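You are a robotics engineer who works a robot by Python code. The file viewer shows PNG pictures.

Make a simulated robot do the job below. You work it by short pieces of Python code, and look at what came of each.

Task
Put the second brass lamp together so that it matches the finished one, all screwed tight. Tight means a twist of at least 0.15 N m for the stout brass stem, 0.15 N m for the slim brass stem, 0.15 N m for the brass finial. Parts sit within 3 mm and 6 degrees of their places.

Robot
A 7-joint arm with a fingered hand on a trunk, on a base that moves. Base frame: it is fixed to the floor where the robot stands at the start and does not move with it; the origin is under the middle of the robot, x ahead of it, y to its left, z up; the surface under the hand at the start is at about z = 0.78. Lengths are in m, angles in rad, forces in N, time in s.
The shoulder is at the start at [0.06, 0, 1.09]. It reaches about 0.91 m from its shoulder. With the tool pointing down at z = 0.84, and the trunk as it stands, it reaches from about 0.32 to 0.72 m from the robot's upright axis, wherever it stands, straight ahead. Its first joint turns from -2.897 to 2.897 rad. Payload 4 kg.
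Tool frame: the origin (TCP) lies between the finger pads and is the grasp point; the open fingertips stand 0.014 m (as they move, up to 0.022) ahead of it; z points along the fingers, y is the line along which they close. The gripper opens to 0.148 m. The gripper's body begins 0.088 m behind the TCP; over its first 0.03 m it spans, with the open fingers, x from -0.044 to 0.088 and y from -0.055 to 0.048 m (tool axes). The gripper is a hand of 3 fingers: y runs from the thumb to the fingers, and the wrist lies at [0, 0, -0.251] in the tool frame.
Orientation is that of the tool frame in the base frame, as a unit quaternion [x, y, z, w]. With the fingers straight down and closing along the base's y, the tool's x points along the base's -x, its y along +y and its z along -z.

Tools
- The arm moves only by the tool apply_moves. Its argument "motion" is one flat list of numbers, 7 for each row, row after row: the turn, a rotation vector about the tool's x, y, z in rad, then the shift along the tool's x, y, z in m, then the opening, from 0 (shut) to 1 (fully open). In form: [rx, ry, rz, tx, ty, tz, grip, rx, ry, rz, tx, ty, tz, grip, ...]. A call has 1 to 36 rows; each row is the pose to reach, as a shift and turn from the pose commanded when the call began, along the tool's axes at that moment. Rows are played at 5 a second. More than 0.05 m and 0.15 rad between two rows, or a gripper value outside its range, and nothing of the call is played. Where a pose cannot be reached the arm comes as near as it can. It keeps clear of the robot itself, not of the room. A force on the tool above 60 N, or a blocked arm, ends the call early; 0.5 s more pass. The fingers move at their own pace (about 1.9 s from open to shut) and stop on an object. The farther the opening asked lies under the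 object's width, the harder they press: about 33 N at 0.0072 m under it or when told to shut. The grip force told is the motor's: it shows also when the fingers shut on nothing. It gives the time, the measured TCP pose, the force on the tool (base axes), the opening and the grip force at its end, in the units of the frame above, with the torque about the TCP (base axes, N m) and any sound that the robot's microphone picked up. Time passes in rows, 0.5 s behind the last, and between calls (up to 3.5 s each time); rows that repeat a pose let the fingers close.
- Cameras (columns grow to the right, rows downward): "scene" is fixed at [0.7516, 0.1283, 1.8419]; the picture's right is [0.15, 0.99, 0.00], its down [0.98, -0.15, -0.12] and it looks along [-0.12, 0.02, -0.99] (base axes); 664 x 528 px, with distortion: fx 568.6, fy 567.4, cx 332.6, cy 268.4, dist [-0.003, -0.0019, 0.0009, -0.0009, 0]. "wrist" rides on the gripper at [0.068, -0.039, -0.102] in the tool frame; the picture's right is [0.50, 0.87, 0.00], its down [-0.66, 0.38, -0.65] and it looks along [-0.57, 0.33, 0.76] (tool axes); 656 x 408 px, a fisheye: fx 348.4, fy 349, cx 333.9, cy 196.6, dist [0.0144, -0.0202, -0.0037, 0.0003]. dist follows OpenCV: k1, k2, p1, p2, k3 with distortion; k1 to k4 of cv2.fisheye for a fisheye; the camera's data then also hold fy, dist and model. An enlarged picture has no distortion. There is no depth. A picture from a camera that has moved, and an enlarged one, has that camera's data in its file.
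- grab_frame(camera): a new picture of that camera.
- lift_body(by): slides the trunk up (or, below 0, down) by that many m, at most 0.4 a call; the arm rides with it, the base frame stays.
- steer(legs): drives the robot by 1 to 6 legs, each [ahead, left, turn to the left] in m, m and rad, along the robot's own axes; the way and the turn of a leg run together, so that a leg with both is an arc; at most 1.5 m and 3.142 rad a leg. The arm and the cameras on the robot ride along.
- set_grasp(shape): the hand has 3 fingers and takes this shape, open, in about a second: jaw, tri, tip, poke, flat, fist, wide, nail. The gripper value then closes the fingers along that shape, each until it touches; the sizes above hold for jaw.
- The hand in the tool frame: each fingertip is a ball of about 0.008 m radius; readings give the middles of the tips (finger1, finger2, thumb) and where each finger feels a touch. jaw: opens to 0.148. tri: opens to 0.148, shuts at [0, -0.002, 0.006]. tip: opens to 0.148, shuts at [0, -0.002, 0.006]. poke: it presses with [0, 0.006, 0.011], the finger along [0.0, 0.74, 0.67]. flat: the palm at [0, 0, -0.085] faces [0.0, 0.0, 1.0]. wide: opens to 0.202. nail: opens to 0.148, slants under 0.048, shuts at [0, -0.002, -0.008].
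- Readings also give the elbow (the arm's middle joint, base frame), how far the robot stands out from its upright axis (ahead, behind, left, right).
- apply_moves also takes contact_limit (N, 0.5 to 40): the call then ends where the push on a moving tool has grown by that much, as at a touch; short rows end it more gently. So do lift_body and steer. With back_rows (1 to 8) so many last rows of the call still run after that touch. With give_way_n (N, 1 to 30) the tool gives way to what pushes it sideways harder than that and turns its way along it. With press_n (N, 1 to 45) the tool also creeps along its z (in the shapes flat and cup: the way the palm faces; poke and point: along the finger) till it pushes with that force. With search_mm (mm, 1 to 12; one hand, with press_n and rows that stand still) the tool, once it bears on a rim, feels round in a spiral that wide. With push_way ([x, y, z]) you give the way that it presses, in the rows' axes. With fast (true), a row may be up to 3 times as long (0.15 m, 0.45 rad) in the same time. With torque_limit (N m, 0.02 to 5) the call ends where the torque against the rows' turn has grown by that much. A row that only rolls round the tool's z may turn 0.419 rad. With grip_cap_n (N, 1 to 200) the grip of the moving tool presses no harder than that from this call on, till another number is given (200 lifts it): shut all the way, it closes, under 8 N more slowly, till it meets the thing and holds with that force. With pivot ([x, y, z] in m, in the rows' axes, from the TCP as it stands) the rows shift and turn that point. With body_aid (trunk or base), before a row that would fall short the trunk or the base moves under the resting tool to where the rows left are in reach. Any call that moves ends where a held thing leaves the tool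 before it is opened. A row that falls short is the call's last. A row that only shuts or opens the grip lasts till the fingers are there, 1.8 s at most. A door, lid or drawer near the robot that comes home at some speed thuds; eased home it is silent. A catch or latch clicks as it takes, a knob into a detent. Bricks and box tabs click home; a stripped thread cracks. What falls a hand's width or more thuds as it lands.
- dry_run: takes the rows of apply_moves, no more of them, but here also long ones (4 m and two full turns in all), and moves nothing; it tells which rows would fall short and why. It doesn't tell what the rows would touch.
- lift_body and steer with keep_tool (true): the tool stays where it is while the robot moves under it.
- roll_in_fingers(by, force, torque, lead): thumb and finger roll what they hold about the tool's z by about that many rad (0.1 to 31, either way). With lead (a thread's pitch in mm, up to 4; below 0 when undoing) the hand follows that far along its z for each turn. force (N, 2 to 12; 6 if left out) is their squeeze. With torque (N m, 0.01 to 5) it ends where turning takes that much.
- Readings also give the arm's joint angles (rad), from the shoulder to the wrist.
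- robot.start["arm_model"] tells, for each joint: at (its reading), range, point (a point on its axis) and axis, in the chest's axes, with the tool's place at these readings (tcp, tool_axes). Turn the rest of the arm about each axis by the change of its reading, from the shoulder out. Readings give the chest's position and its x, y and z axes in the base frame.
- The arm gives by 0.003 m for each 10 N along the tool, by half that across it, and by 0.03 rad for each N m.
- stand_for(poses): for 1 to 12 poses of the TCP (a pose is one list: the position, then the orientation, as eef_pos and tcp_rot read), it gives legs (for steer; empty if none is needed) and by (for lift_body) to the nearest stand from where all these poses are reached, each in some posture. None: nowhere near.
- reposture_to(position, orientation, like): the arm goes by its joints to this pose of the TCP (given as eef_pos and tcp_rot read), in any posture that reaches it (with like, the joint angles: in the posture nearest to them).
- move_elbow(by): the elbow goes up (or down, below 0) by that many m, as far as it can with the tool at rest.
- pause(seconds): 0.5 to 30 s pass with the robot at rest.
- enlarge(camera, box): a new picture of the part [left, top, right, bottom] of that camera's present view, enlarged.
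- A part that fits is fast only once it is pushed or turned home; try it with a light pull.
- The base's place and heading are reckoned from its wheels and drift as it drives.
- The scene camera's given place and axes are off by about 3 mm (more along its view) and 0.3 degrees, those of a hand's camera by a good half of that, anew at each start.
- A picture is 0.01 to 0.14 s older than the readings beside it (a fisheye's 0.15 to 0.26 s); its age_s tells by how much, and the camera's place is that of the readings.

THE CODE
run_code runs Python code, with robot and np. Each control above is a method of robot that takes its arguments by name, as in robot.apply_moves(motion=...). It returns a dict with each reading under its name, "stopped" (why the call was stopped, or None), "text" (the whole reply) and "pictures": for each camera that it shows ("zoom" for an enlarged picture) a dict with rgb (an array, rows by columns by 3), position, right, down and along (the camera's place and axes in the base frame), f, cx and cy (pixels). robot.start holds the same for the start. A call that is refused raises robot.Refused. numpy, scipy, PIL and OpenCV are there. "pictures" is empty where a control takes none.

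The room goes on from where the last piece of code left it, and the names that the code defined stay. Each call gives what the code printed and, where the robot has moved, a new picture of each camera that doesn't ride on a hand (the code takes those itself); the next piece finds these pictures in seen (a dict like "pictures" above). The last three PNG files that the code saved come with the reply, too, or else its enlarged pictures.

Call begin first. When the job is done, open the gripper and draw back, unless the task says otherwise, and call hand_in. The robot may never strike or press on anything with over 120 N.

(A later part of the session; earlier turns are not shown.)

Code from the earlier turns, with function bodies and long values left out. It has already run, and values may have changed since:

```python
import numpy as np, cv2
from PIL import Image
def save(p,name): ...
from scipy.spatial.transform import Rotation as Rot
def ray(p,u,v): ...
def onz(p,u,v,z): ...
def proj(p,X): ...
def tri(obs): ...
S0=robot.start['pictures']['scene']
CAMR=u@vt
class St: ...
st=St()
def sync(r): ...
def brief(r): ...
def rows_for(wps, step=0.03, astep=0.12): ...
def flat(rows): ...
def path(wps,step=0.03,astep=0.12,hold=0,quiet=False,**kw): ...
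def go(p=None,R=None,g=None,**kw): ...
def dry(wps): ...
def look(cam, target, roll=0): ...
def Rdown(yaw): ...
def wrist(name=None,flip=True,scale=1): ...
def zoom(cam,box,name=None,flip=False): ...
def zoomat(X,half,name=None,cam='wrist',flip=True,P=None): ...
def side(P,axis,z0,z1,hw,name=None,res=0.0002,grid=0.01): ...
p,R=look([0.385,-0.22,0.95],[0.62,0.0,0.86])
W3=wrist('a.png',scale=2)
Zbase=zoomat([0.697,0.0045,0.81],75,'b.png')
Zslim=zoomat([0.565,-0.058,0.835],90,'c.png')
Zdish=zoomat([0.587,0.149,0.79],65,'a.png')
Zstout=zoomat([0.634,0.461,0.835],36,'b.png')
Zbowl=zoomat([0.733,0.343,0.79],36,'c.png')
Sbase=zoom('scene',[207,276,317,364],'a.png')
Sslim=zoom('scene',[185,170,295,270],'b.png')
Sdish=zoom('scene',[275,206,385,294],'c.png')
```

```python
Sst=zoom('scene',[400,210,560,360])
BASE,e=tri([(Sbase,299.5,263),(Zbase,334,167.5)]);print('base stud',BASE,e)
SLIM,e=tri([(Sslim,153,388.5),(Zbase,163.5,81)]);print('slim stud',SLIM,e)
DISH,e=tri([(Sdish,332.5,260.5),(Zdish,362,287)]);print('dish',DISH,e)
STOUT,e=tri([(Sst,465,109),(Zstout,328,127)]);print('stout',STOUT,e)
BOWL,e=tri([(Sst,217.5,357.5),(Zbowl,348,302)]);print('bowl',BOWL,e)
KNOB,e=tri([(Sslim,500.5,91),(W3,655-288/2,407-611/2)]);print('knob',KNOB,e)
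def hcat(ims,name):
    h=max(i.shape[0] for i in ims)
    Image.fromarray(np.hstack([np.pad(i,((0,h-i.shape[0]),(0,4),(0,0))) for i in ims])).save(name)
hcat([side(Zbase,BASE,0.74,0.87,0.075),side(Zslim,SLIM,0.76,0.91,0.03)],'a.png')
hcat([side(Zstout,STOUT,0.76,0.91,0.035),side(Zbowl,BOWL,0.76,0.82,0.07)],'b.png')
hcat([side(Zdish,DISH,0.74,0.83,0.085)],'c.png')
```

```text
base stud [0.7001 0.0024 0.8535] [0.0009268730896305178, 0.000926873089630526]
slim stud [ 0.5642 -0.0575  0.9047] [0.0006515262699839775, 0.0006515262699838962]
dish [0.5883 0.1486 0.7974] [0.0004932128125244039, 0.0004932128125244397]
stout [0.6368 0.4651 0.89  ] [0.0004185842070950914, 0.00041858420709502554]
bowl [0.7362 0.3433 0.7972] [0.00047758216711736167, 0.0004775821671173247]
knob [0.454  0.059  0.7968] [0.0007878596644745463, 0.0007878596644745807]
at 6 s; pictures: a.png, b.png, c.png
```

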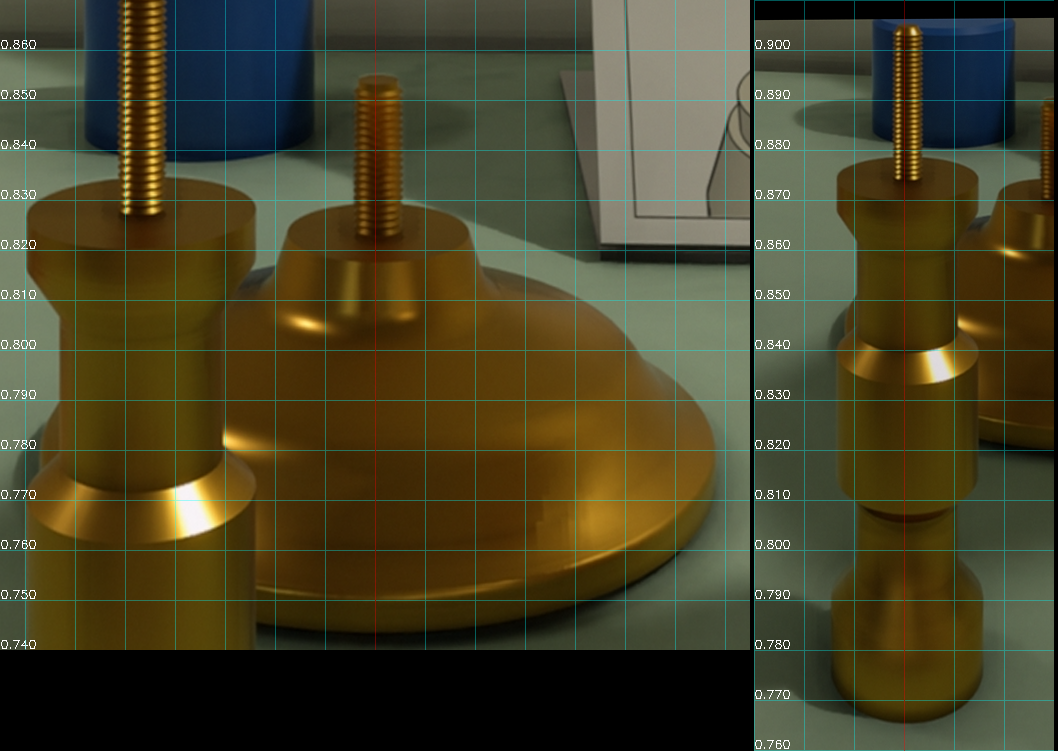

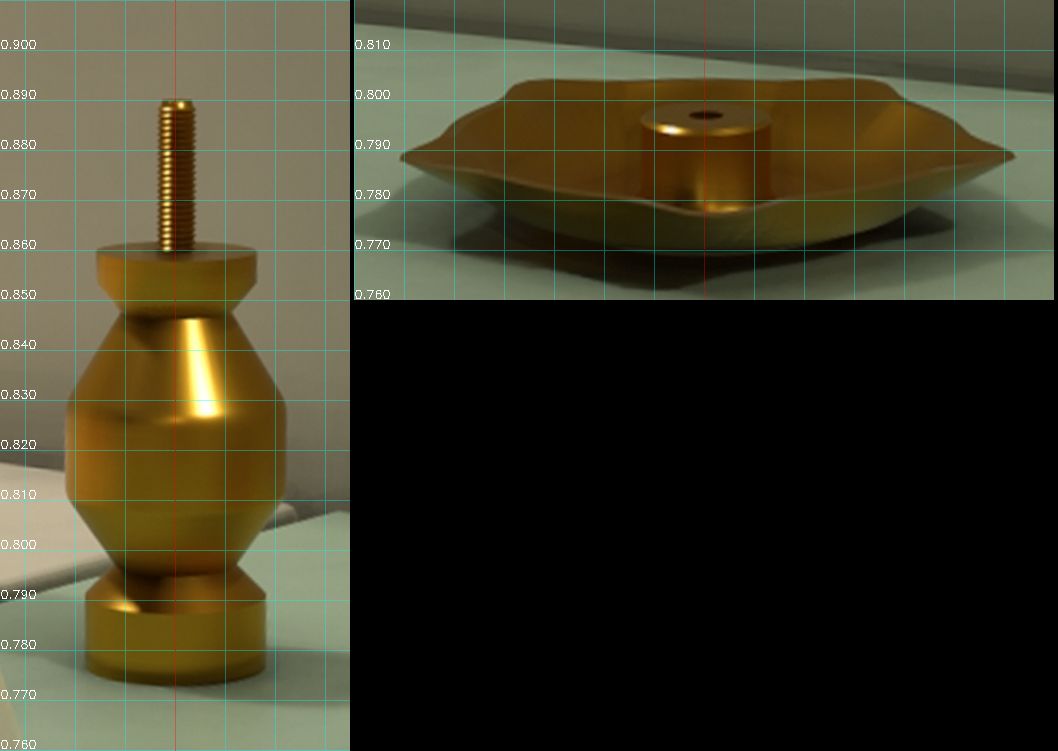

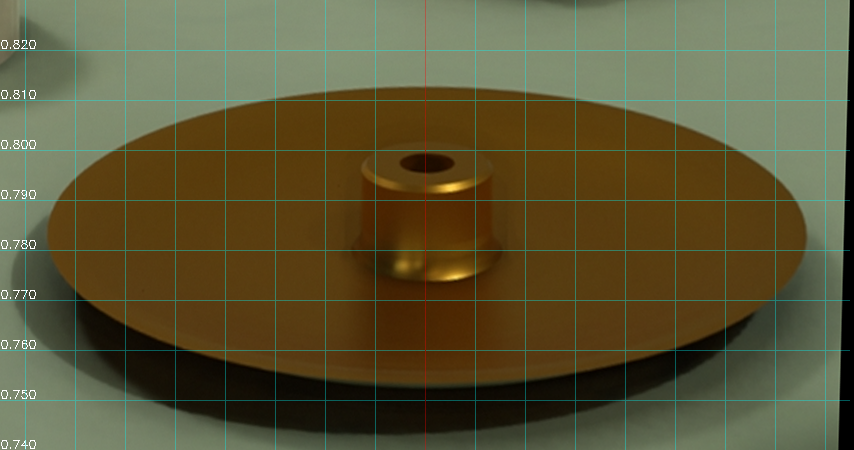

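```python
print(st.last['text'])
p,R=look([0.30,-0.50,0.85],[0.25,0.2,0.5])
print(p)
dry([(st.p+[-0.05,-0.1,0.03],None,None),(p,R,None)])
```

```text
time_s: 6.4
eef_pos: [0.4736, -0.1371, 0.9094]
tcp_rot: [-0.11, 0.951, 0.172, 0.234]
force: [0.0, -0.5, 0.3]
torque: [0.01, 0.01, -0.04]
grip_width: 0.148
grasp_force: 0.2
shape: jaw
fingertips: [[0.0718, 0.0408, 0.0057], [-0.0701, 0.0411, 0.0061], [-0.0001, -0.0819, 0.006]]
joint angles: [1.377, 0.675, 0.902, 2.108, 0.143, 0.45, -2.555]
elbow: [0.1314, -0.2203, 1.3395]
joints allow a turn about the tool's z of: [6.283, -1.571]
trunk travel left (down, up): [-0.525, 0.065]
robot x, y, heading: [0.0013, 0.003, -0.004]
stands out: [0.539, 0.285, 0.332, 0.304]
chest position: [-0.0002, 0.0011, 1.0895]
chest axes: [[1.0, 0.0, 0.0001], [0.0, 1.0, 0.0], [-0.0001, 0.0, 1.0]]
[ 0.2921 -0.3887  0.7859]
would fall short: row 4 (row 4: joint 7 at its end (1 is at the shoulder); short by 0.005 m and 0.017 rad; another posture of the arm reaches the last pose; with body_aid the robot looks for a place from which the rows are in reach)
fingertips at the last pose, as now bent (base frame): [[0.224, -0.429, 0.765], [0.287, -0.311, 0.813], [0.366, -0.419, 0.765]]
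at 6 s; pictures: scene
```

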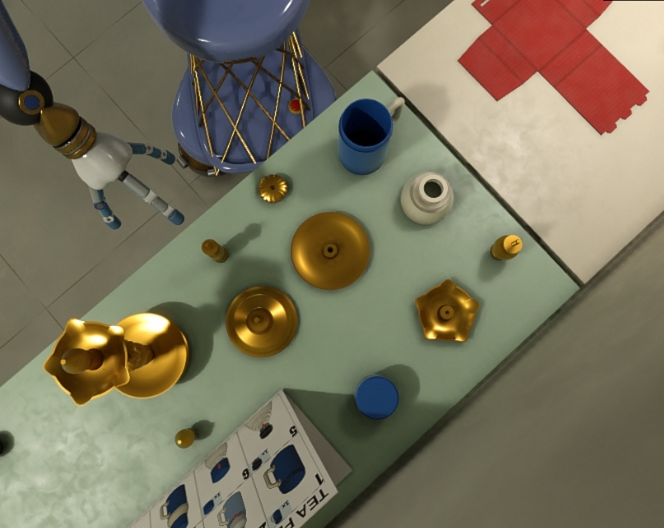

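```python
p,R=look([0.30,-0.50,0.85],[0.25,0.2,0.5],roll=0.4)
r=dry([(st.p+[-0.05,-0.1,0.03],None,None),(p,R,None)])
if 'every row' not in r['text']:
    p,R=look([0.30,-0.50,0.85],[0.25,0.2,0.5],roll=-0.4)
    r=dry([(st.p+[-0.05,-0.1,0.03],None,None),(p,R,None)])
if 'every row' in r['text']:
    path([(st.p+[-0.05,-0.1,0.03],None,None),(p,R,None)])
    W4=wrist('a.png',scale=2)
```

```text
every row is in reach
fingertips at the last pose, as now bent (base frame): [[0.212, -0.416, 0.793], [0.306, -0.311, 0.809], [0.344, -0.431, 0.744]]
time_s: 9.5 | stopped: None | eef_pos: [0.2889, -0.3889, 0.7896] | tcp_rot: [-0.408, 0.879, 0.243, -0.049] | force: [-0.2, 0.2, -0.3] | torque: [-0.01, 0.0, -0.02] | grip_width: 0.148 | grasp_force: 0.0 | joint angles: [1.445, 1.258, 0.787, 1.258, -0.731, 1.457, -3.021]
at 9 s; pictures: scene, a.png
```

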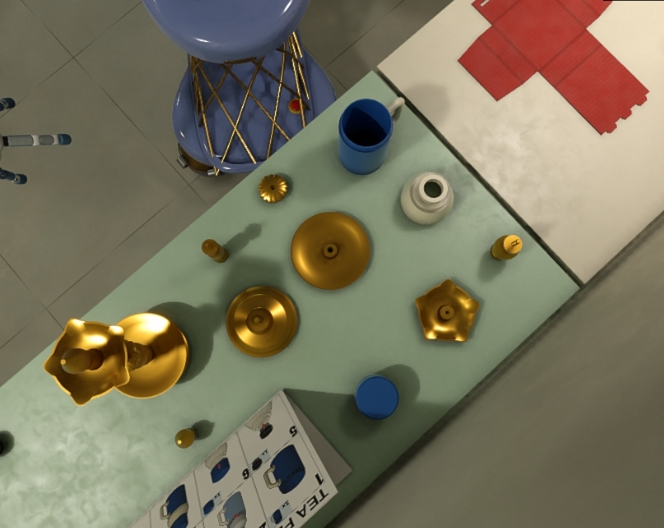

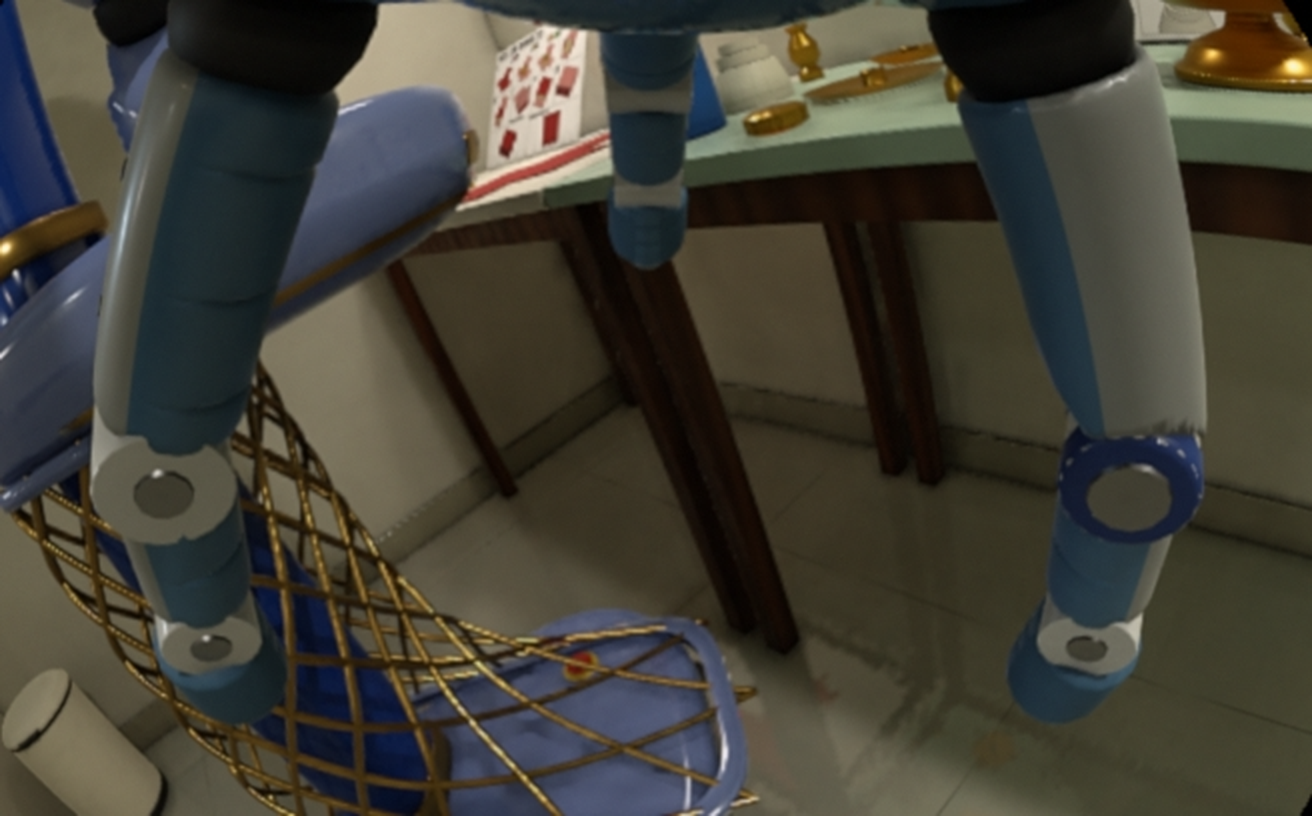

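```python
S=robot.grab_frame(camera='scene')['pictures']['scene']
print(tri([(S,232,56),(W4,655-470/2,407-150/2)]))
for uv in [(143,0),(160,28),(190,49),(232,57),(270,50),(295,30),(309,0)]: print(uv,onz(S,*uv,0.8),onz(S,*uv,0.76))
for uv in [(172,110),(180,145),(215,172),(260,163),(335,95),(325,65),(182,160)]: print(uv,onz(S,*uv,0.15))
print('leg',onz(W4,655-785/2,407-650/2,0.0))
zoom('scene',[130,0,370,190],'a.png')
N_=np.array([0.844,0.536]);T_=np.array([-0.536,0.844])
def nt(p): return np.array([np.array(p[:2])@N_-0.364,np.array(p[:2])@T_])
def xy(n,t): return (n+0.364)*N_+t*T_
print(nt(onz(W4,655-785/2,407-650/2,0.0)))
print(st.last['stands out'])
```

```text
(array([0.2166, 0.0251, 0.851 ]), [0.0053911047593889, 0.005391104759388848])
(143, 0) [ 0.04   -0.1387  0.8   ] [ 0.0127 -0.1489  0.76  ]
(160, 28) [ 0.1036 -0.1124  0.8   ] [ 0.0787 -0.1216  0.76  ]
(190, 49) [ 0.1559 -0.0599  0.8   ] [ 0.133  -0.0671  0.76  ]
(232, 57) [0.1847 0.0186 0.8   ] [0.1629 0.0144 0.76  ]
(270, 50) [0.1816 0.0933 0.8   ] [0.1597 0.092  0.76  ]
(295, 30) [0.1479 0.1473 0.8   ] [0.1247 0.148  0.76  ]
(309, 0) [0.0897 0.1836 0.8   ] [0.0643 0.1857 0.76  ]
(172, 110) [-0.0241 -0.257   0.15  ]
(180, 145) [ 0.0921 -0.2459  0.15  ]
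(215, 172) [ 0.1938 -0.1502  0.15  ]
(260, 163) [ 0.1866 -0.0101  0.15  ]
(335, 95) [0.0046 0.2512 0.15  ]
(325, 65) [-0.0981  0.2353  0.15  ]
(182, 160) [ 0.1406 -0.2455  0.15  ]
leg [0.3129 0.2588 0.    ]
[0.0388 0.0507]
[0.421, 0.285, 0.332, 0.548]
at 9 s; pictures: a.png
```

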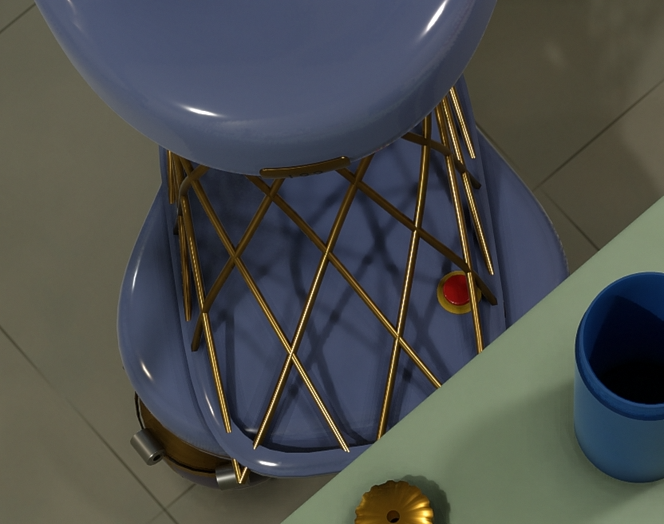

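```python
path([([0.30,-0.35,1.0],None,None),([0.42,-0.05,1.08],Rdown(0),None)])
FT={}
for g in [0.8,0.6,0.5,0.4,0.3,0.25,0.2,0.15,0.1]:
    r=go(g=g,hold=1,quiet=True); FT[g]=r['fingertips']; print(g,r['grip_width'],r['fingertips'])
print(r['text'])
wrist('a.png',scale=2)
```

```text
time_s: 14.1 | stopped: None | eef_pos: [0.4209, -0.0491, 1.0783] | tcp_rot: [0.001, 1.0, 0.0, 0.0] | force: [0.4, 0.2, -0.2] | torque: [-0.01, -0.01, 0.0] | grip_width: 0.148 | grasp_force: 0.0 | joint angles: [1.255, 0.117, 1.194, 1.932, -0.119, 1.168, -1.587]
0.8 0.1147 [[0.057, 0.0333, 0.0059], [-0.0572, 0.0331, 0.0057], [-0.0001, -0.0661, 0.0059]]
0.6 0.0892 [[0.045, 0.0257, 0.0055], [-0.0451, 0.0259, 0.0056], [-0.0002, -0.0523, 0.0058]]
0.5 0.0738 [[0.0389, 0.0234, 0.0058], [-0.0394, 0.0233, 0.0059], [-0.0006, -0.0456, 0.0062]]
0.4 0.0589 [[0.0316, 0.0191, 0.006], [-0.0324, 0.0179, 0.0063], [-0.0004, -0.0363, 0.0057]]
0.3 0.045 [[0.0261, 0.0155, 0.0054], [-0.0263, 0.0153, 0.0059], [-0.0003, -0.0302, 0.0058]]
0.25 0.0367 [[0.0229, 0.0138, 0.0065], [-0.0213, 0.0132, 0.0063], [0.0003, -0.0256, 0.006]]
0.2 0.0297 [[0.0193, 0.0106, 0.0053], [-0.0187, 0.0105, 0.0053], [-0.0004, -0.0236, 0.0058]]
0.15 0.022 [[0.0151, 0.0085, 0.0053], [-0.0146, 0.0092, 0.0052], [0.0004, -0.0185, 0.0052]]
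0.1 0.0138 [[0.0103, 0.0055, 0.0038], [-0.0111, 0.0059, 0.0046], [-0.0005, -0.0125, 0.0058]]
time_s: 25.9
eef_pos: [0.4209, -0.0493, 1.0783]
tcp_rot: [0.0, 1.0, 0.001, 0.001]
force: [0.2, 0.2, -0.1]
mean force: [0.0, 0.0, 0.0]
torque: [0.01, 0.02, 0.0]
grip_width: 0.0138
grasp_force: 0.1
shape: jaw
fingertips: [[0.0103, 0.0055, 0.0038], [-0.0111, 0.0059, 0.0046], [-0.0005, -0.0125, 0.0058]]
joint angles: [1.255, 0.117, 1.194, 1.932, -0.117, 1.168, -1.588]
elbow: [0.1119, -0.0388, 1.4233]
joints allow a turn about the tool's z of: [4.538, -2.443]
trunk travel left (down, up): [-0.525, 0.065]
robot x, y, heading: [0.0013, 0.003, -0.004]
stands out: [0.474, 0.285, 0.332, 0.261]
chest position: [-0.0001, -0.0001, 1.0901]
chest axes: [[1.0, 0.0, 0.0], [0.0, 1.0, 0.0], [0.0, 0.0, 1.0]]
at 26 s; pictures: scene, a.png
```

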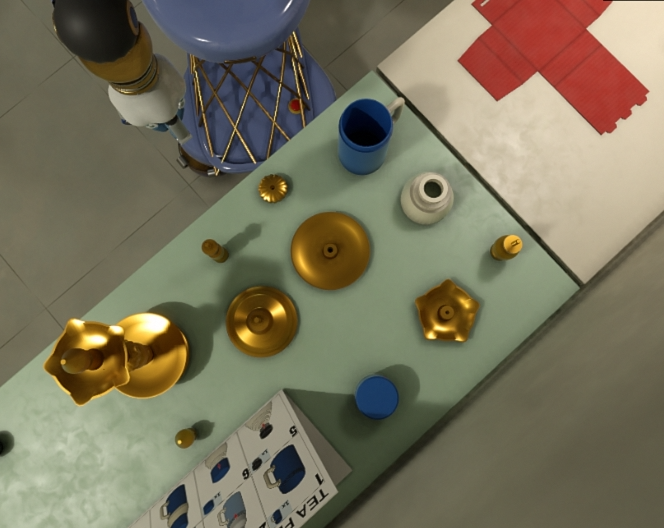

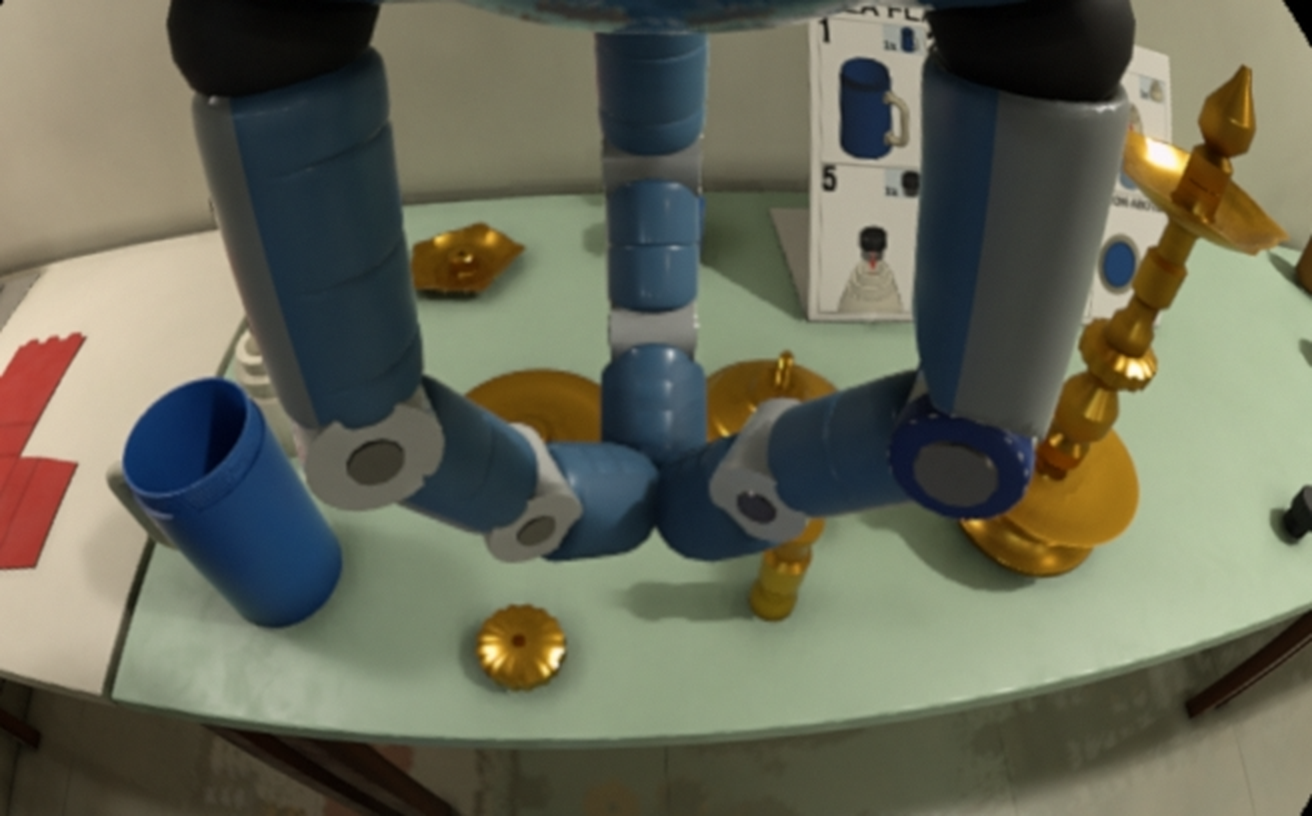

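```python
go(g=1.0,quiet=True)
r=robot.steer(legs=[[0,0,0.570],[0,-0.142,0],[0.088,0,0]]); sync(r); print(r['text'])
print(nt(r['robot x, y, heading']))
wrist('a.png',scale=2)
```

```text
time_s: 32.1
eef_pos: [0.5288, 0.1054, 1.0793]
tcp_rot: [-0.275, 0.961, 0.001, -0.001]
force: [0.0, -0.7, 0.8]
torque: [0.01, -0.01, -0.02]
grip_width: 0.1476
grasp_force: 0.0
shape: jaw
fingertips: [[0.0711, 0.0412, 0.0051], [-0.0711, 0.0407, 0.0046], [-0.0004, -0.083, 0.0063]]
joint angles: [1.258, 0.113, 1.194, 1.934, -0.113, 1.168, -1.593]
elbow: [0.2579, -0.0493, 1.4226]
trunk travel left (down, up): [-0.525, 0.065]
robot x, y, heading: [0.1486, -0.0764, 0.561]
stands out: [0.503, 0.338, 0.332, 0.324]
chest position: [0.1483, -0.0756, 1.0904]
chest axes: [[0.8473, 0.5311, -0.0001], [-0.5311, 0.8473, 0.0001], [0.0002, 0.0, 1.0]]
[-0.2795 -0.1441]
at 32 s; pictures: scene, a.png
```

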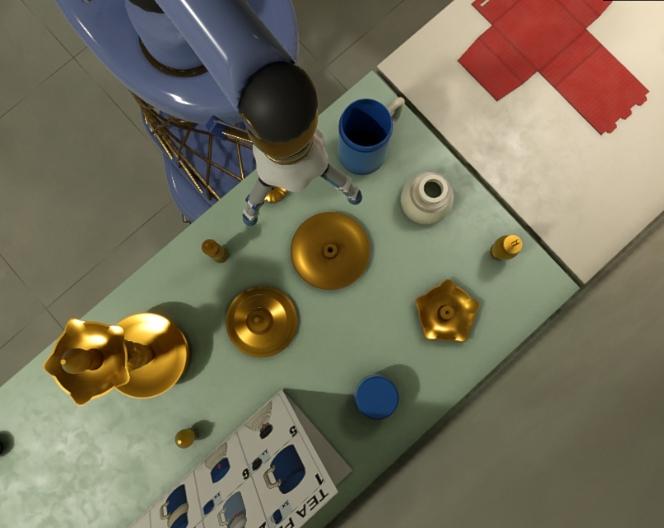

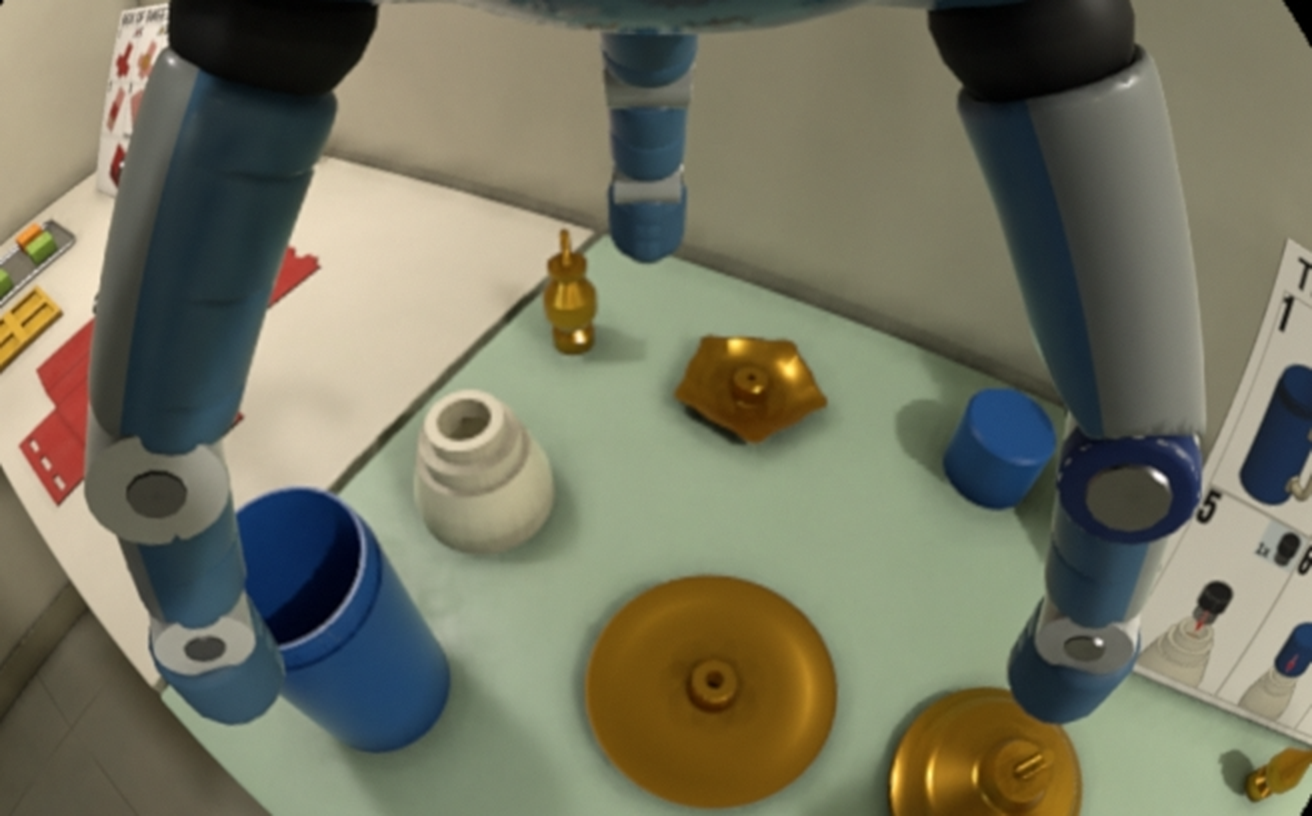

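```python
def top(P,c,z,hw,res=0.0001):
    # plan view, rows = +x, cols = +y (like the scene camera)
    s=np.arange(-hw,hw+res/2,res)
    XX,YY=np.meshgrid(c[0]+s,c[1]+s,indexing='ij')
    pts=np.stack([XX,YY,np.full_like(XX,z)],-1)
    uv=proj(P,pts.reshape(-1,3)).reshape(*XX.shape,2).astype(np.float32)
    return cv2.remap(np.ascontiguousarray(P['rgb']),uv[...,0],uv[...,1],cv2.INTER_CUBIC)
def circ(P,c,z,r,rng=0.005,hw=0.02,res=0.0001,rr=0.1):
    im=top(P,c,z,hw,res); g=cv2.GaussianBlur(np.log(im.astype(np.float32).sum(2)+30),(0,0),1.5)
    gx=cv2.Sobel(g,cv2.CV_32F,0,1);gy=cv2.Sobel(g,cv2.CV_32F,1,0)
    n=im.shape[0]//2;th=np.linspace(0,2*np.pi,90,endpoint=False);cs,sn=np.cos(th),np.sin(th)
    def score(i,j,R):
        I=(i[:,None]+R*cs).astype(np.float32);J=(j[:,None]+R*sn).astype(np.float32)
        a=cv2.remap(gx,J,I,cv2.INTER_LINEAR)*cs+cv2.remap(gy,J,I,cv2.INTER_LINEAR)*sn
        return np.sqrt(np.abs(a)).mean(1)
    best=(-1,)
    k=np.arange(-rng/res,rng/res+1,1.);I,J=[a.ravel()+n for a in np.meshgrid(k,k,indexing='ij')]
    for R in np.arange(r*(1-rr),r*(1+rr)+1e-9,res/2)/res:
        s=score(I,J,R);m=s.argmax()
        if s[m]>best[0]: best=(s[m],I[m],J[m],R)
    k=np.arange(-1,1.01,0.25);I,J=[a.ravel() for a in np.meshgrid(k+best[1],k+best[2],indexing='ij')]
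    s=score(I,J,best[3]);m=s.argmax();best=(s[m],I[m],J[m],best[3])
    im=im.copy();cv2.circle(im,(int(best[2]*16),int(best[1]*16)),int(best[3]*16),(0,255,0),1,cv2.LINE_AA,4)
    cv2.drawMarker(im,(n,n),(255,0,0),0,12,1)
    return np.array([c[0]+(best[1]-n)*res,c[1]+(best[2]-n)*res,z]),best[3]*res,im
def grid(ims,name,nc=4):
    h=max(i.shape[0] for i in ims)+3;w=max(i.shape[1] for i in ims)+3;nc=min(nc,len(ims))
    out=np.zeros((h*((len(ims)+nc-1)//nc),w*nc,3),np.uint8)
    for k,i in enumerate(ims): out[(k//nc)*h:(k//nc)*h+i.shape[0],(k%nc)*w:(k%nc)*w+i.shape[1]]=i
    Image.fromarray(out).save(name)
CAL=[]
def calview(X,half=55):
    r=robot.pause(seconds=0.5); st.last=r
    Z=zoomat(X,half,flip=False); Z=dict(Z); Z['tp']=np.array(r['eef_pos']);Z['tq']=np.array(r['tcp_rot']); return Z
H=0.56
go([DISH[0],DISH[1],0.98],Rdown(H),0.7,quiet=True)
go([DISH[0],DISH[1],0.84],Rdown(H+1.0),quiet=True)
for yaw in [1.0,0,-1.05,-2.1,-3.14]:
    go([DISH[0],DISH[1],0.83],Rdown(H+yaw),astep=0.14,quiet=True)
    CAL.append(calview(DISH))
    print(st.last['eef_pos'],st.last['joint angles'])
ims=[]
for Z in CAL:
    c,r_,im=circ(Z,DISH,DISH[2],0.0055,rng=0.008);ims.append(im)
    R=Rot.from_quat(Z['tq']).as_matrix()
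    print(c,r_,R.T@(Z['position']-Z['tp']))
grid(ims,'a.png',3)
```

```text
[0.5909, 0.1479, 0.8291] [0.78, 0.897, 0.894, 1.918, -0.967, 0.834, -1.922]
[0.5913, 0.1474, 0.83] [0.653, 0.791, 0.705, 1.93, -0.785, 0.716, -1.04]
[0.5896, 0.1483, 0.83] [0.485, 0.71, 0.48, 1.93, -0.545, 0.628, -0.178]
[0.5899, 0.1489, 0.8303] [0.276, 0.665, 0.215, 1.923, -0.244, 0.579, 0.627]
[0.5906, 0.1468, 0.83] [0.082, 0.654, -0.028, 1.93, 0.026, 0.559, 1.442]
[0.5944 0.1541 0.7974] 0.0049499999999999995 [ 0.0673 -0.04   -0.1015]
[0.596  0.148  0.7974] 0.0049499999999999995 [ 0.0678 -0.0394 -0.103 ]
[0.5854 0.1566 0.7974] 0.0049499999999999995 [ 0.0667 -0.0409 -0.1028]
[0.5925 0.1554 0.7974] 0.005799999999999994 [ 0.0664 -0.0389 -0.1021]
[0.5963 0.1565 0.7974] 0.0054499999999999965 [ 0.0666 -0.0378 -0.102 ]
at 48 s; pictures: scene, a.png
```

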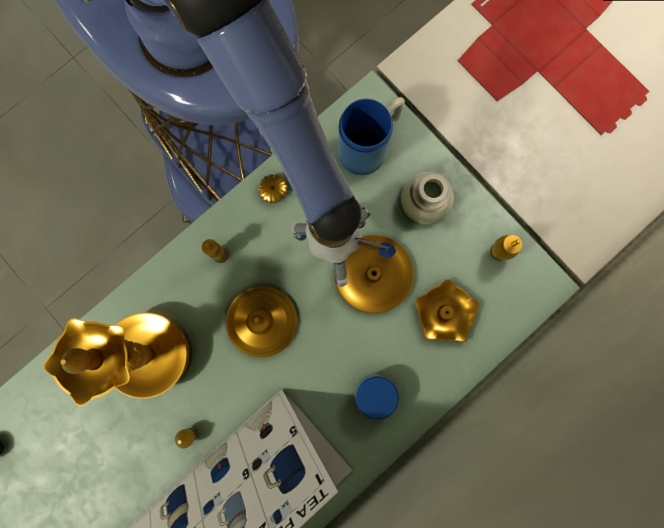

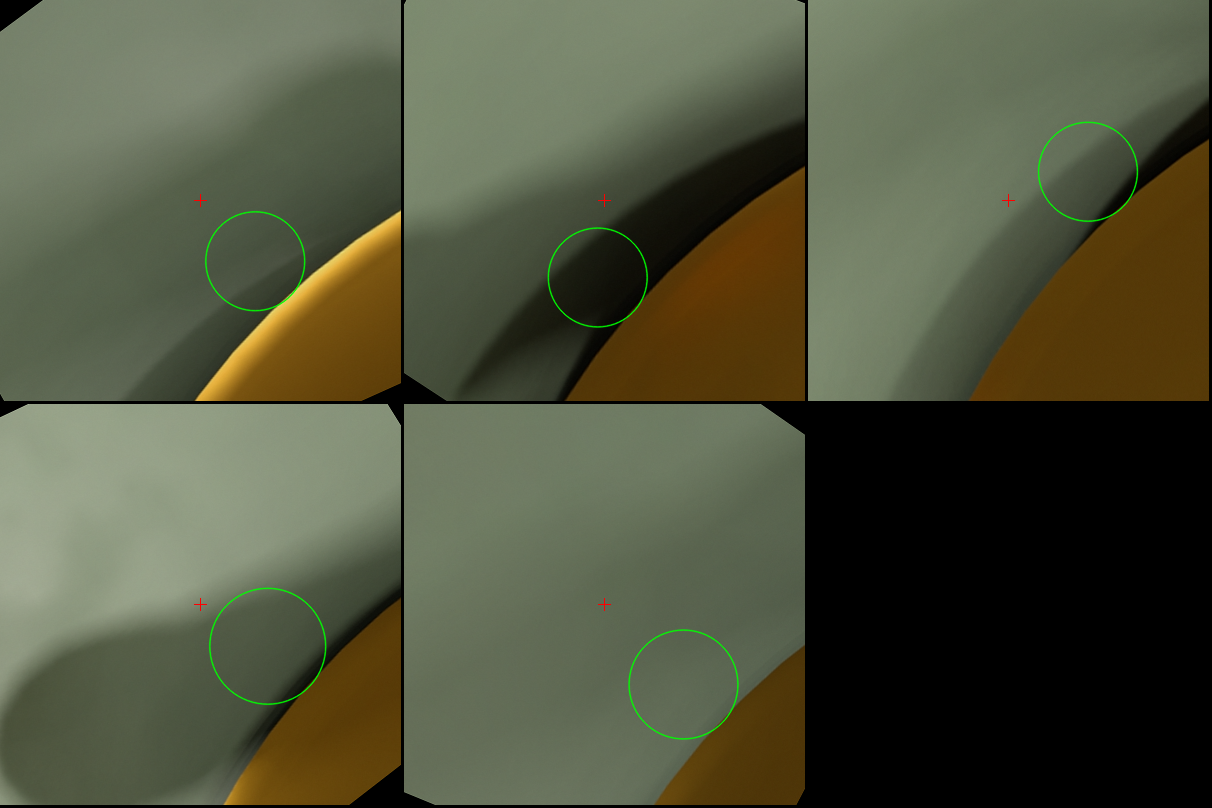

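```python
print(st.last['text'])
go(st.p+[0,0,0.12],Rdown(H-1.0))
S=robot.grab_frame(camera='scene')['pictures']['scene']
d=np.abs(S['rgb'].astype(int)-S0['rgb'].astype(int)).astype(np.uint8)
Image.fromarray(d).save('a.png')
zoom('scene',[290,200,500,370],'b.png')
wrist('c.png',scale=2)
```

```text
time_s: 47.8
eef_pos: [0.5906, 0.1468, 0.83]
tcp_rot: [0.961, 0.278, 0.001, 0.002]
force: [0.0, 0.4, -0.2]
mean force: [0.1, 0.4, 0.04]
torque: [0.05, 0.02, 0.02]
grip_width: 0.1038
grasp_force: 0.1
shape: jaw
fingertips: [[0.0522, 0.03, 0.0061], [-0.0516, 0.0294, 0.006], [-0.0004, -0.0606, 0.0062]]
joint angles: [0.082, 0.654, -0.028, 1.93, 0.026, 0.559, 1.442]
elbow: [0.4064, 0.0612, 1.3334]
trunk travel left (down, up): [-0.525, 0.065]
robot x, y, heading: [0.1484, -0.0766, 0.561]
stands out: [0.588, 0.338, 0.332, 0.324]
chest position: [0.148, -0.0757, 1.0906]
chest axes: [[0.8473, 0.5312, -0.0001], [-0.5312, 0.8473, 0.0], [0.0001, 0.0001, 1.0]]
time_s: 52.4 | stopped: None | eef_pos: [0.5885, 0.1484, 0.9507] | tcp_rot: [0.217, 0.976, -0.003, 0.003] | force: [0.0, -0.2, -0.9] | torque: [0.02, -0.01, 0.02] | grip_width: 0.1038 | grasp_force: 0.2 | joint angles: [0.539, 0.464, 0.553, 1.874, -0.316, 0.888, -0.407]
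at 52 s; pictures: scene, a.png, b.png, c.png
```

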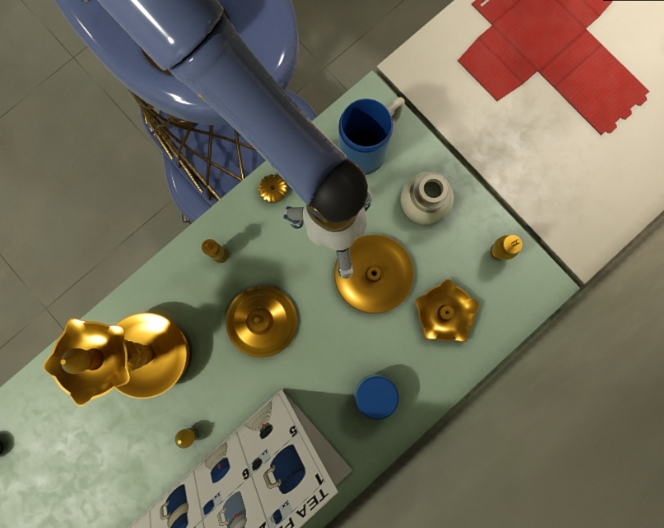

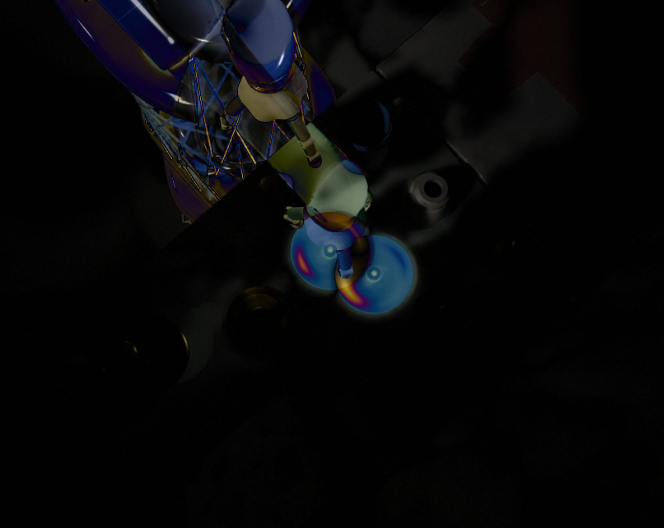

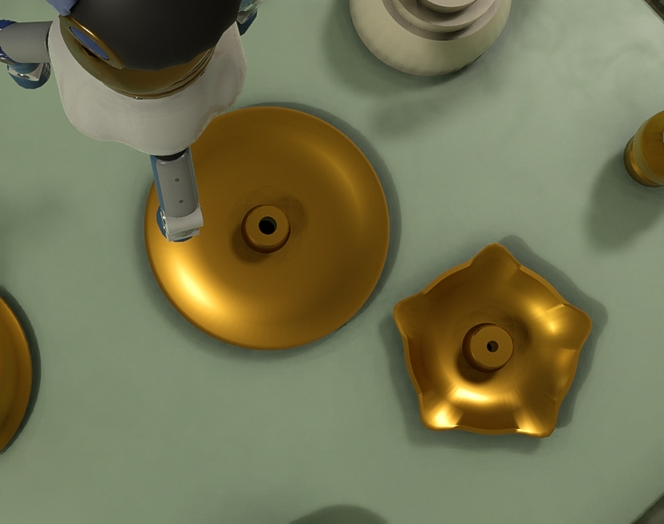

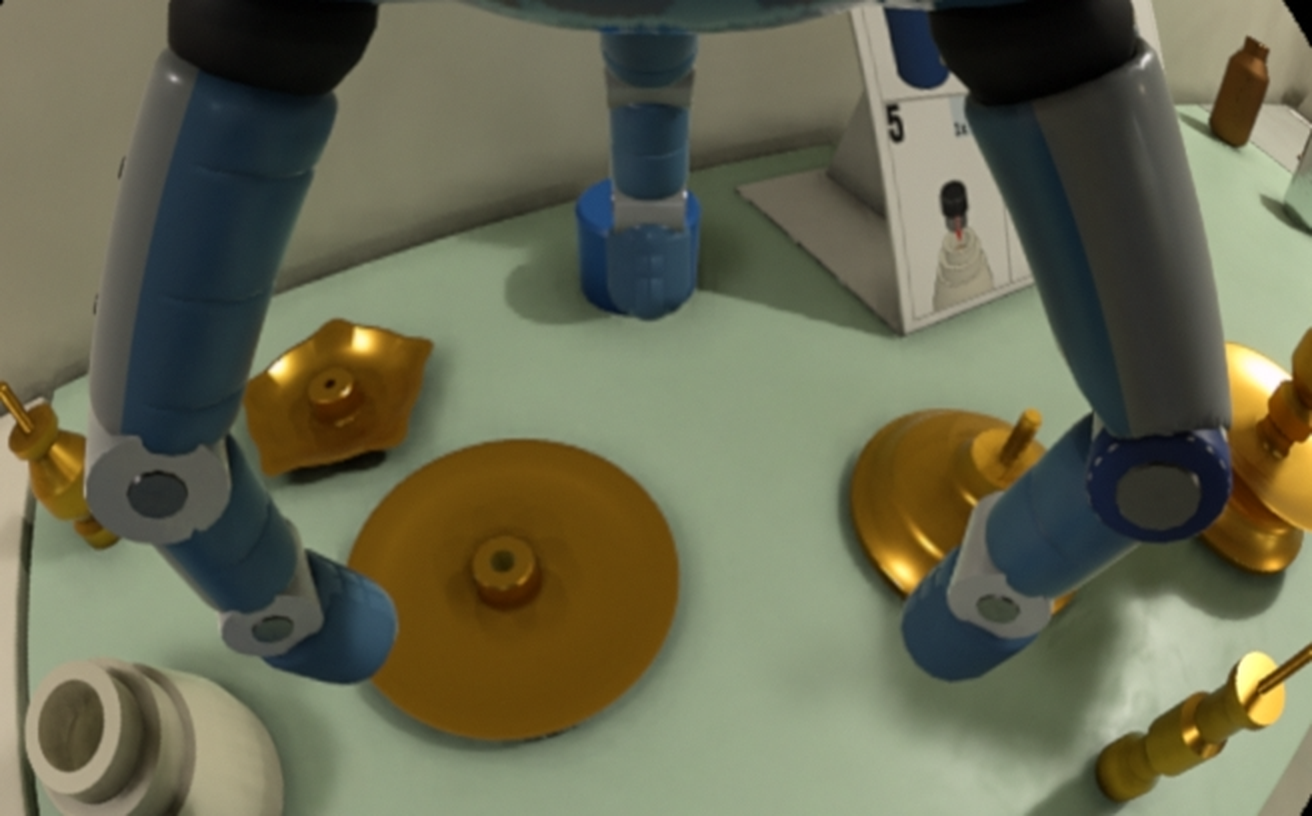

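```python
LOG=[]
KNOWN={'stopped','text','time_s','eef_pos','tcp_rot','force','torque','grip_width','grasp_force','shape','fingertips','joint angles','elbow','trunk travel left (down, up)','robot x, y, heading','stands out','chest position','chest axes','pictures','mean force',"joints allow a turn about the tool's z of"}
def note(r):
    LOG.append(r['text']); st.last=r
    ex=[l for l in r['text'].split('\n') if l.split(':')[0] not in KNOWN]
    if ex or r['stopped']: print('!!',r.get('time_s'),r['stopped'],ex)
def path(wps,step=0.03,astep=0.12,hold=0,quiet=True,**kw):
    rows=rows_for(wps,step,astep); rows+= [rows[-1]]*hold
    while rows:
        ch,rows=rows[:36],rows[36:]
        r=robot.apply_moves(motion=flat(ch),**kw); note(r)
        st.g=ch[-1][2]
        err=np.linalg.norm(np.array(r['eef_pos'])-ch[-1][0])
        if r['stopped'] or err>0.012 or 'press_n' in kw or 'give_way_n' in kw:
            sync(r); print('resync',err); brief(r)
            return r
        st.p,st.R=ch[-1][0].copy(),ch[-1][1].copy()
    if not quiet: brief(r)
    return r
Sd=zoom('scene',[319,230,429,318])
c,r_,im=circ(Sd,onz(S,374,273,0.797),0.7974,0.0055);print(c,r_)
DISH=c.copy();ims=[im]
CAL=[]
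go([DISH[0],DISH[1],0.90],Rdown(H+1.0),0.7)
for yaw in [1.0,0,-1.05,-2.1,-3.14]:
    go([DISH[0],DISH[1],0.83],Rdown(H+yaw),astep=0.14)
    CAL.append(calview(DISH))
    print(st.last['eef_pos'],st.last['joint angles'])
for Z in CAL:
    c,r_,im=circ(Z,DISH,DISH[2],0.0055,rng=0.008);ims.append(im)
    R=Rot.from_quat(Z['tq']).as_matrix()
    print(c,r_,R.T@(Z['position']-Z['tp']))
grid(ims,'a.png',3)
```

```text
[0.6433 0.2227 0.7974] 0.005399999999999997
[0.6444, 0.2244, 0.8317] [0.532, 0.998, 0.794, 1.564, -0.84, 0.944, -2.025]
[0.6449, 0.2242, 0.8296] [0.424, 0.925, 0.609, 1.562, -0.651, 0.862, -1.143]
[0.6444, 0.2217, 0.8298] [0.274, 0.857, 0.368, 1.569, -0.393, 0.784, -0.267]
[0.6436, 0.2237, 0.83] [0.106, 0.831, 0.127, 1.564, -0.14, 0.754, 0.609]
[0.6459, 0.2234, 0.831] [-0.054, 0.831, -0.108, 1.559, 0.115, 0.759, 1.463]
[0.6433 0.2176 0.7974] 0.0049499999999999995 [ 0.0682 -0.039  -0.1023]
[0.6425 0.2167 0.7974] 0.0049499999999999995 [ 0.0687 -0.0403 -0.1024]
[0.6371 0.2196 0.7974] 0.0049499999999999995 [ 0.066  -0.0389 -0.1023]
[0.6352 0.2216 0.7974] 0.005149999999999998 [ 0.0671 -0.0382 -0.1016]
[0.6514 0.23   0.7974] 0.0049499999999999995 [ 0.068  -0.038  -0.1012]
at 68 s; pictures: scene, a.png
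```

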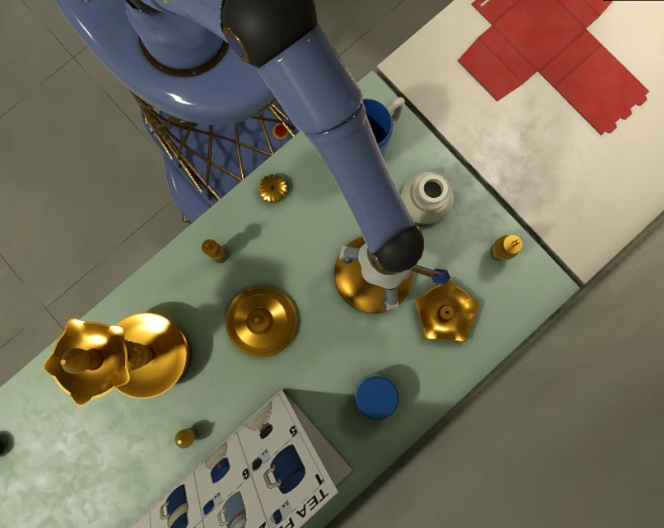

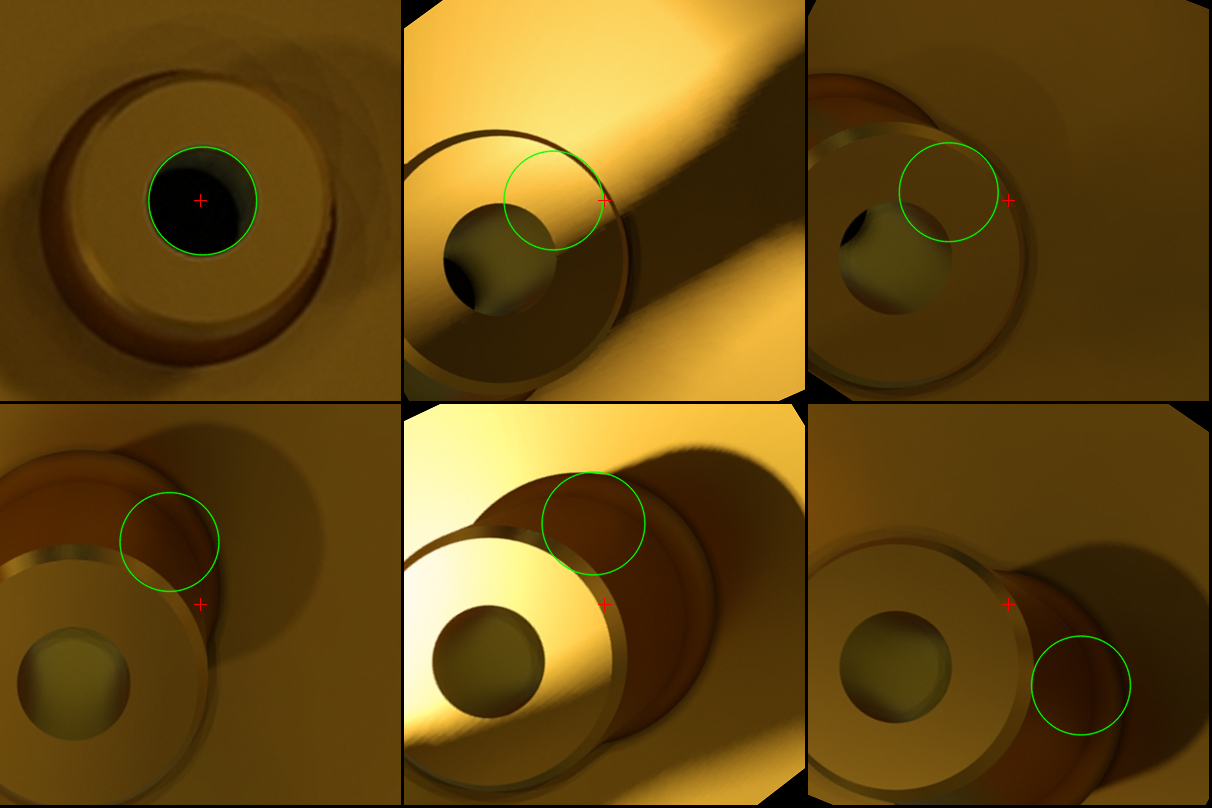

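```python
C0=DISH+[0.0062,-0.0115,0]
ims=[];cs=[]
for Z in CAL:
    c,r_,im=circ(Z,C0,DISH[2],0.0056,rng=0.003,hw=0.016,rr=0.06);ims.append(im);cs.append(c)
    R=Rot.from_quat(Z['tq']).as_matrix()
    Rc=np.stack([Z['right'],Z['down'],Z['along']],1)
    print(c,r_,'in cam',Rc.T@(c-Z['position']),'in tool',R.T@(c-Z['tp']))
grid(ims,'a.png',3)
print(tri([(Z,*proj(Z,c)[0]) for Z,c in zip(CAL,cs)]))
print(st.p)
for Z in CAL:
    R=Rot.from_quat(Z['tq']).as_matrix()
    Rc=np.stack([Z['right'],Z['down'],Z['along']],1)
    print(Z['position'],Z['along'],Z['f'],Z['cx'],Z['cy'],Rot.from_matrix(CAMR.T@R.T@Rc).as_rotvec())
```

```text
[0.6492 0.2123 0.7974] 0.0056139999999999975 in cam [ 0.0017 -0.0392  0.1464] in tool [ 0.0121 -0.0047  0.0343]
[0.6491 0.2114 0.7974] 0.005663999999999997 in cam [-0.0089 -0.0348  0.1478] in tool [ 0.0034 -0.013   0.0322]
[0.6513 0.21   0.7974] 0.005663999999999997 in cam [-0.0116 -0.0257  0.1561] in tool [-0.0115 -0.0072  0.0324]
[0.6491 0.2111 0.7974] 0.0056139999999999975 in cam [-0.0026 -0.0194  0.1609] in tool [-0.0127  0.0049  0.0326]
[0.6496 0.2114 0.7974] 0.0056139999999999975 in cam [ 0.0077 -0.0227  0.1587] in tool [-0.0033  0.0121  0.0336]
(array([0.6495, 0.2113, 0.7982]), [0.0006274261757372296, 0.0006007491611855938, 0.0015812798729884343, 0.0007010434317468997, 0.0006194751196220503])
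[0.6433 0.2227 0.83  ]
[0.6824 0.156  0.9342] [-0.3172  0.567  -0.7602] 1968.3 303.2 727.0 [ 0.0039 -0.      0.0017]
[0.6079 0.1535 0.9319] [ 0.3082  0.5775 -0.756 ] 1973.5 308.9 715.8 [0.0016 0.0005 0.0004]
[0.5676 0.218  0.9319] [ 0.6574  0.0275 -0.753 ] 1960.3 309.0 749.5 [-0.0013  0.0035 -0.0029]
[0.6029 0.2895 0.9315] [ 0.3488 -0.5556 -0.7548] 1973.5 345.5 715.8 [-0.0003  0.0015  0.0007]
[0.6831 0.2919 0.9322] [-0.3044 -0.58   -0.7556] 1978.9 369.4 699.2 [-0.0004  0.0014 -0.0015]
at 68 s; pictures: a.png
```

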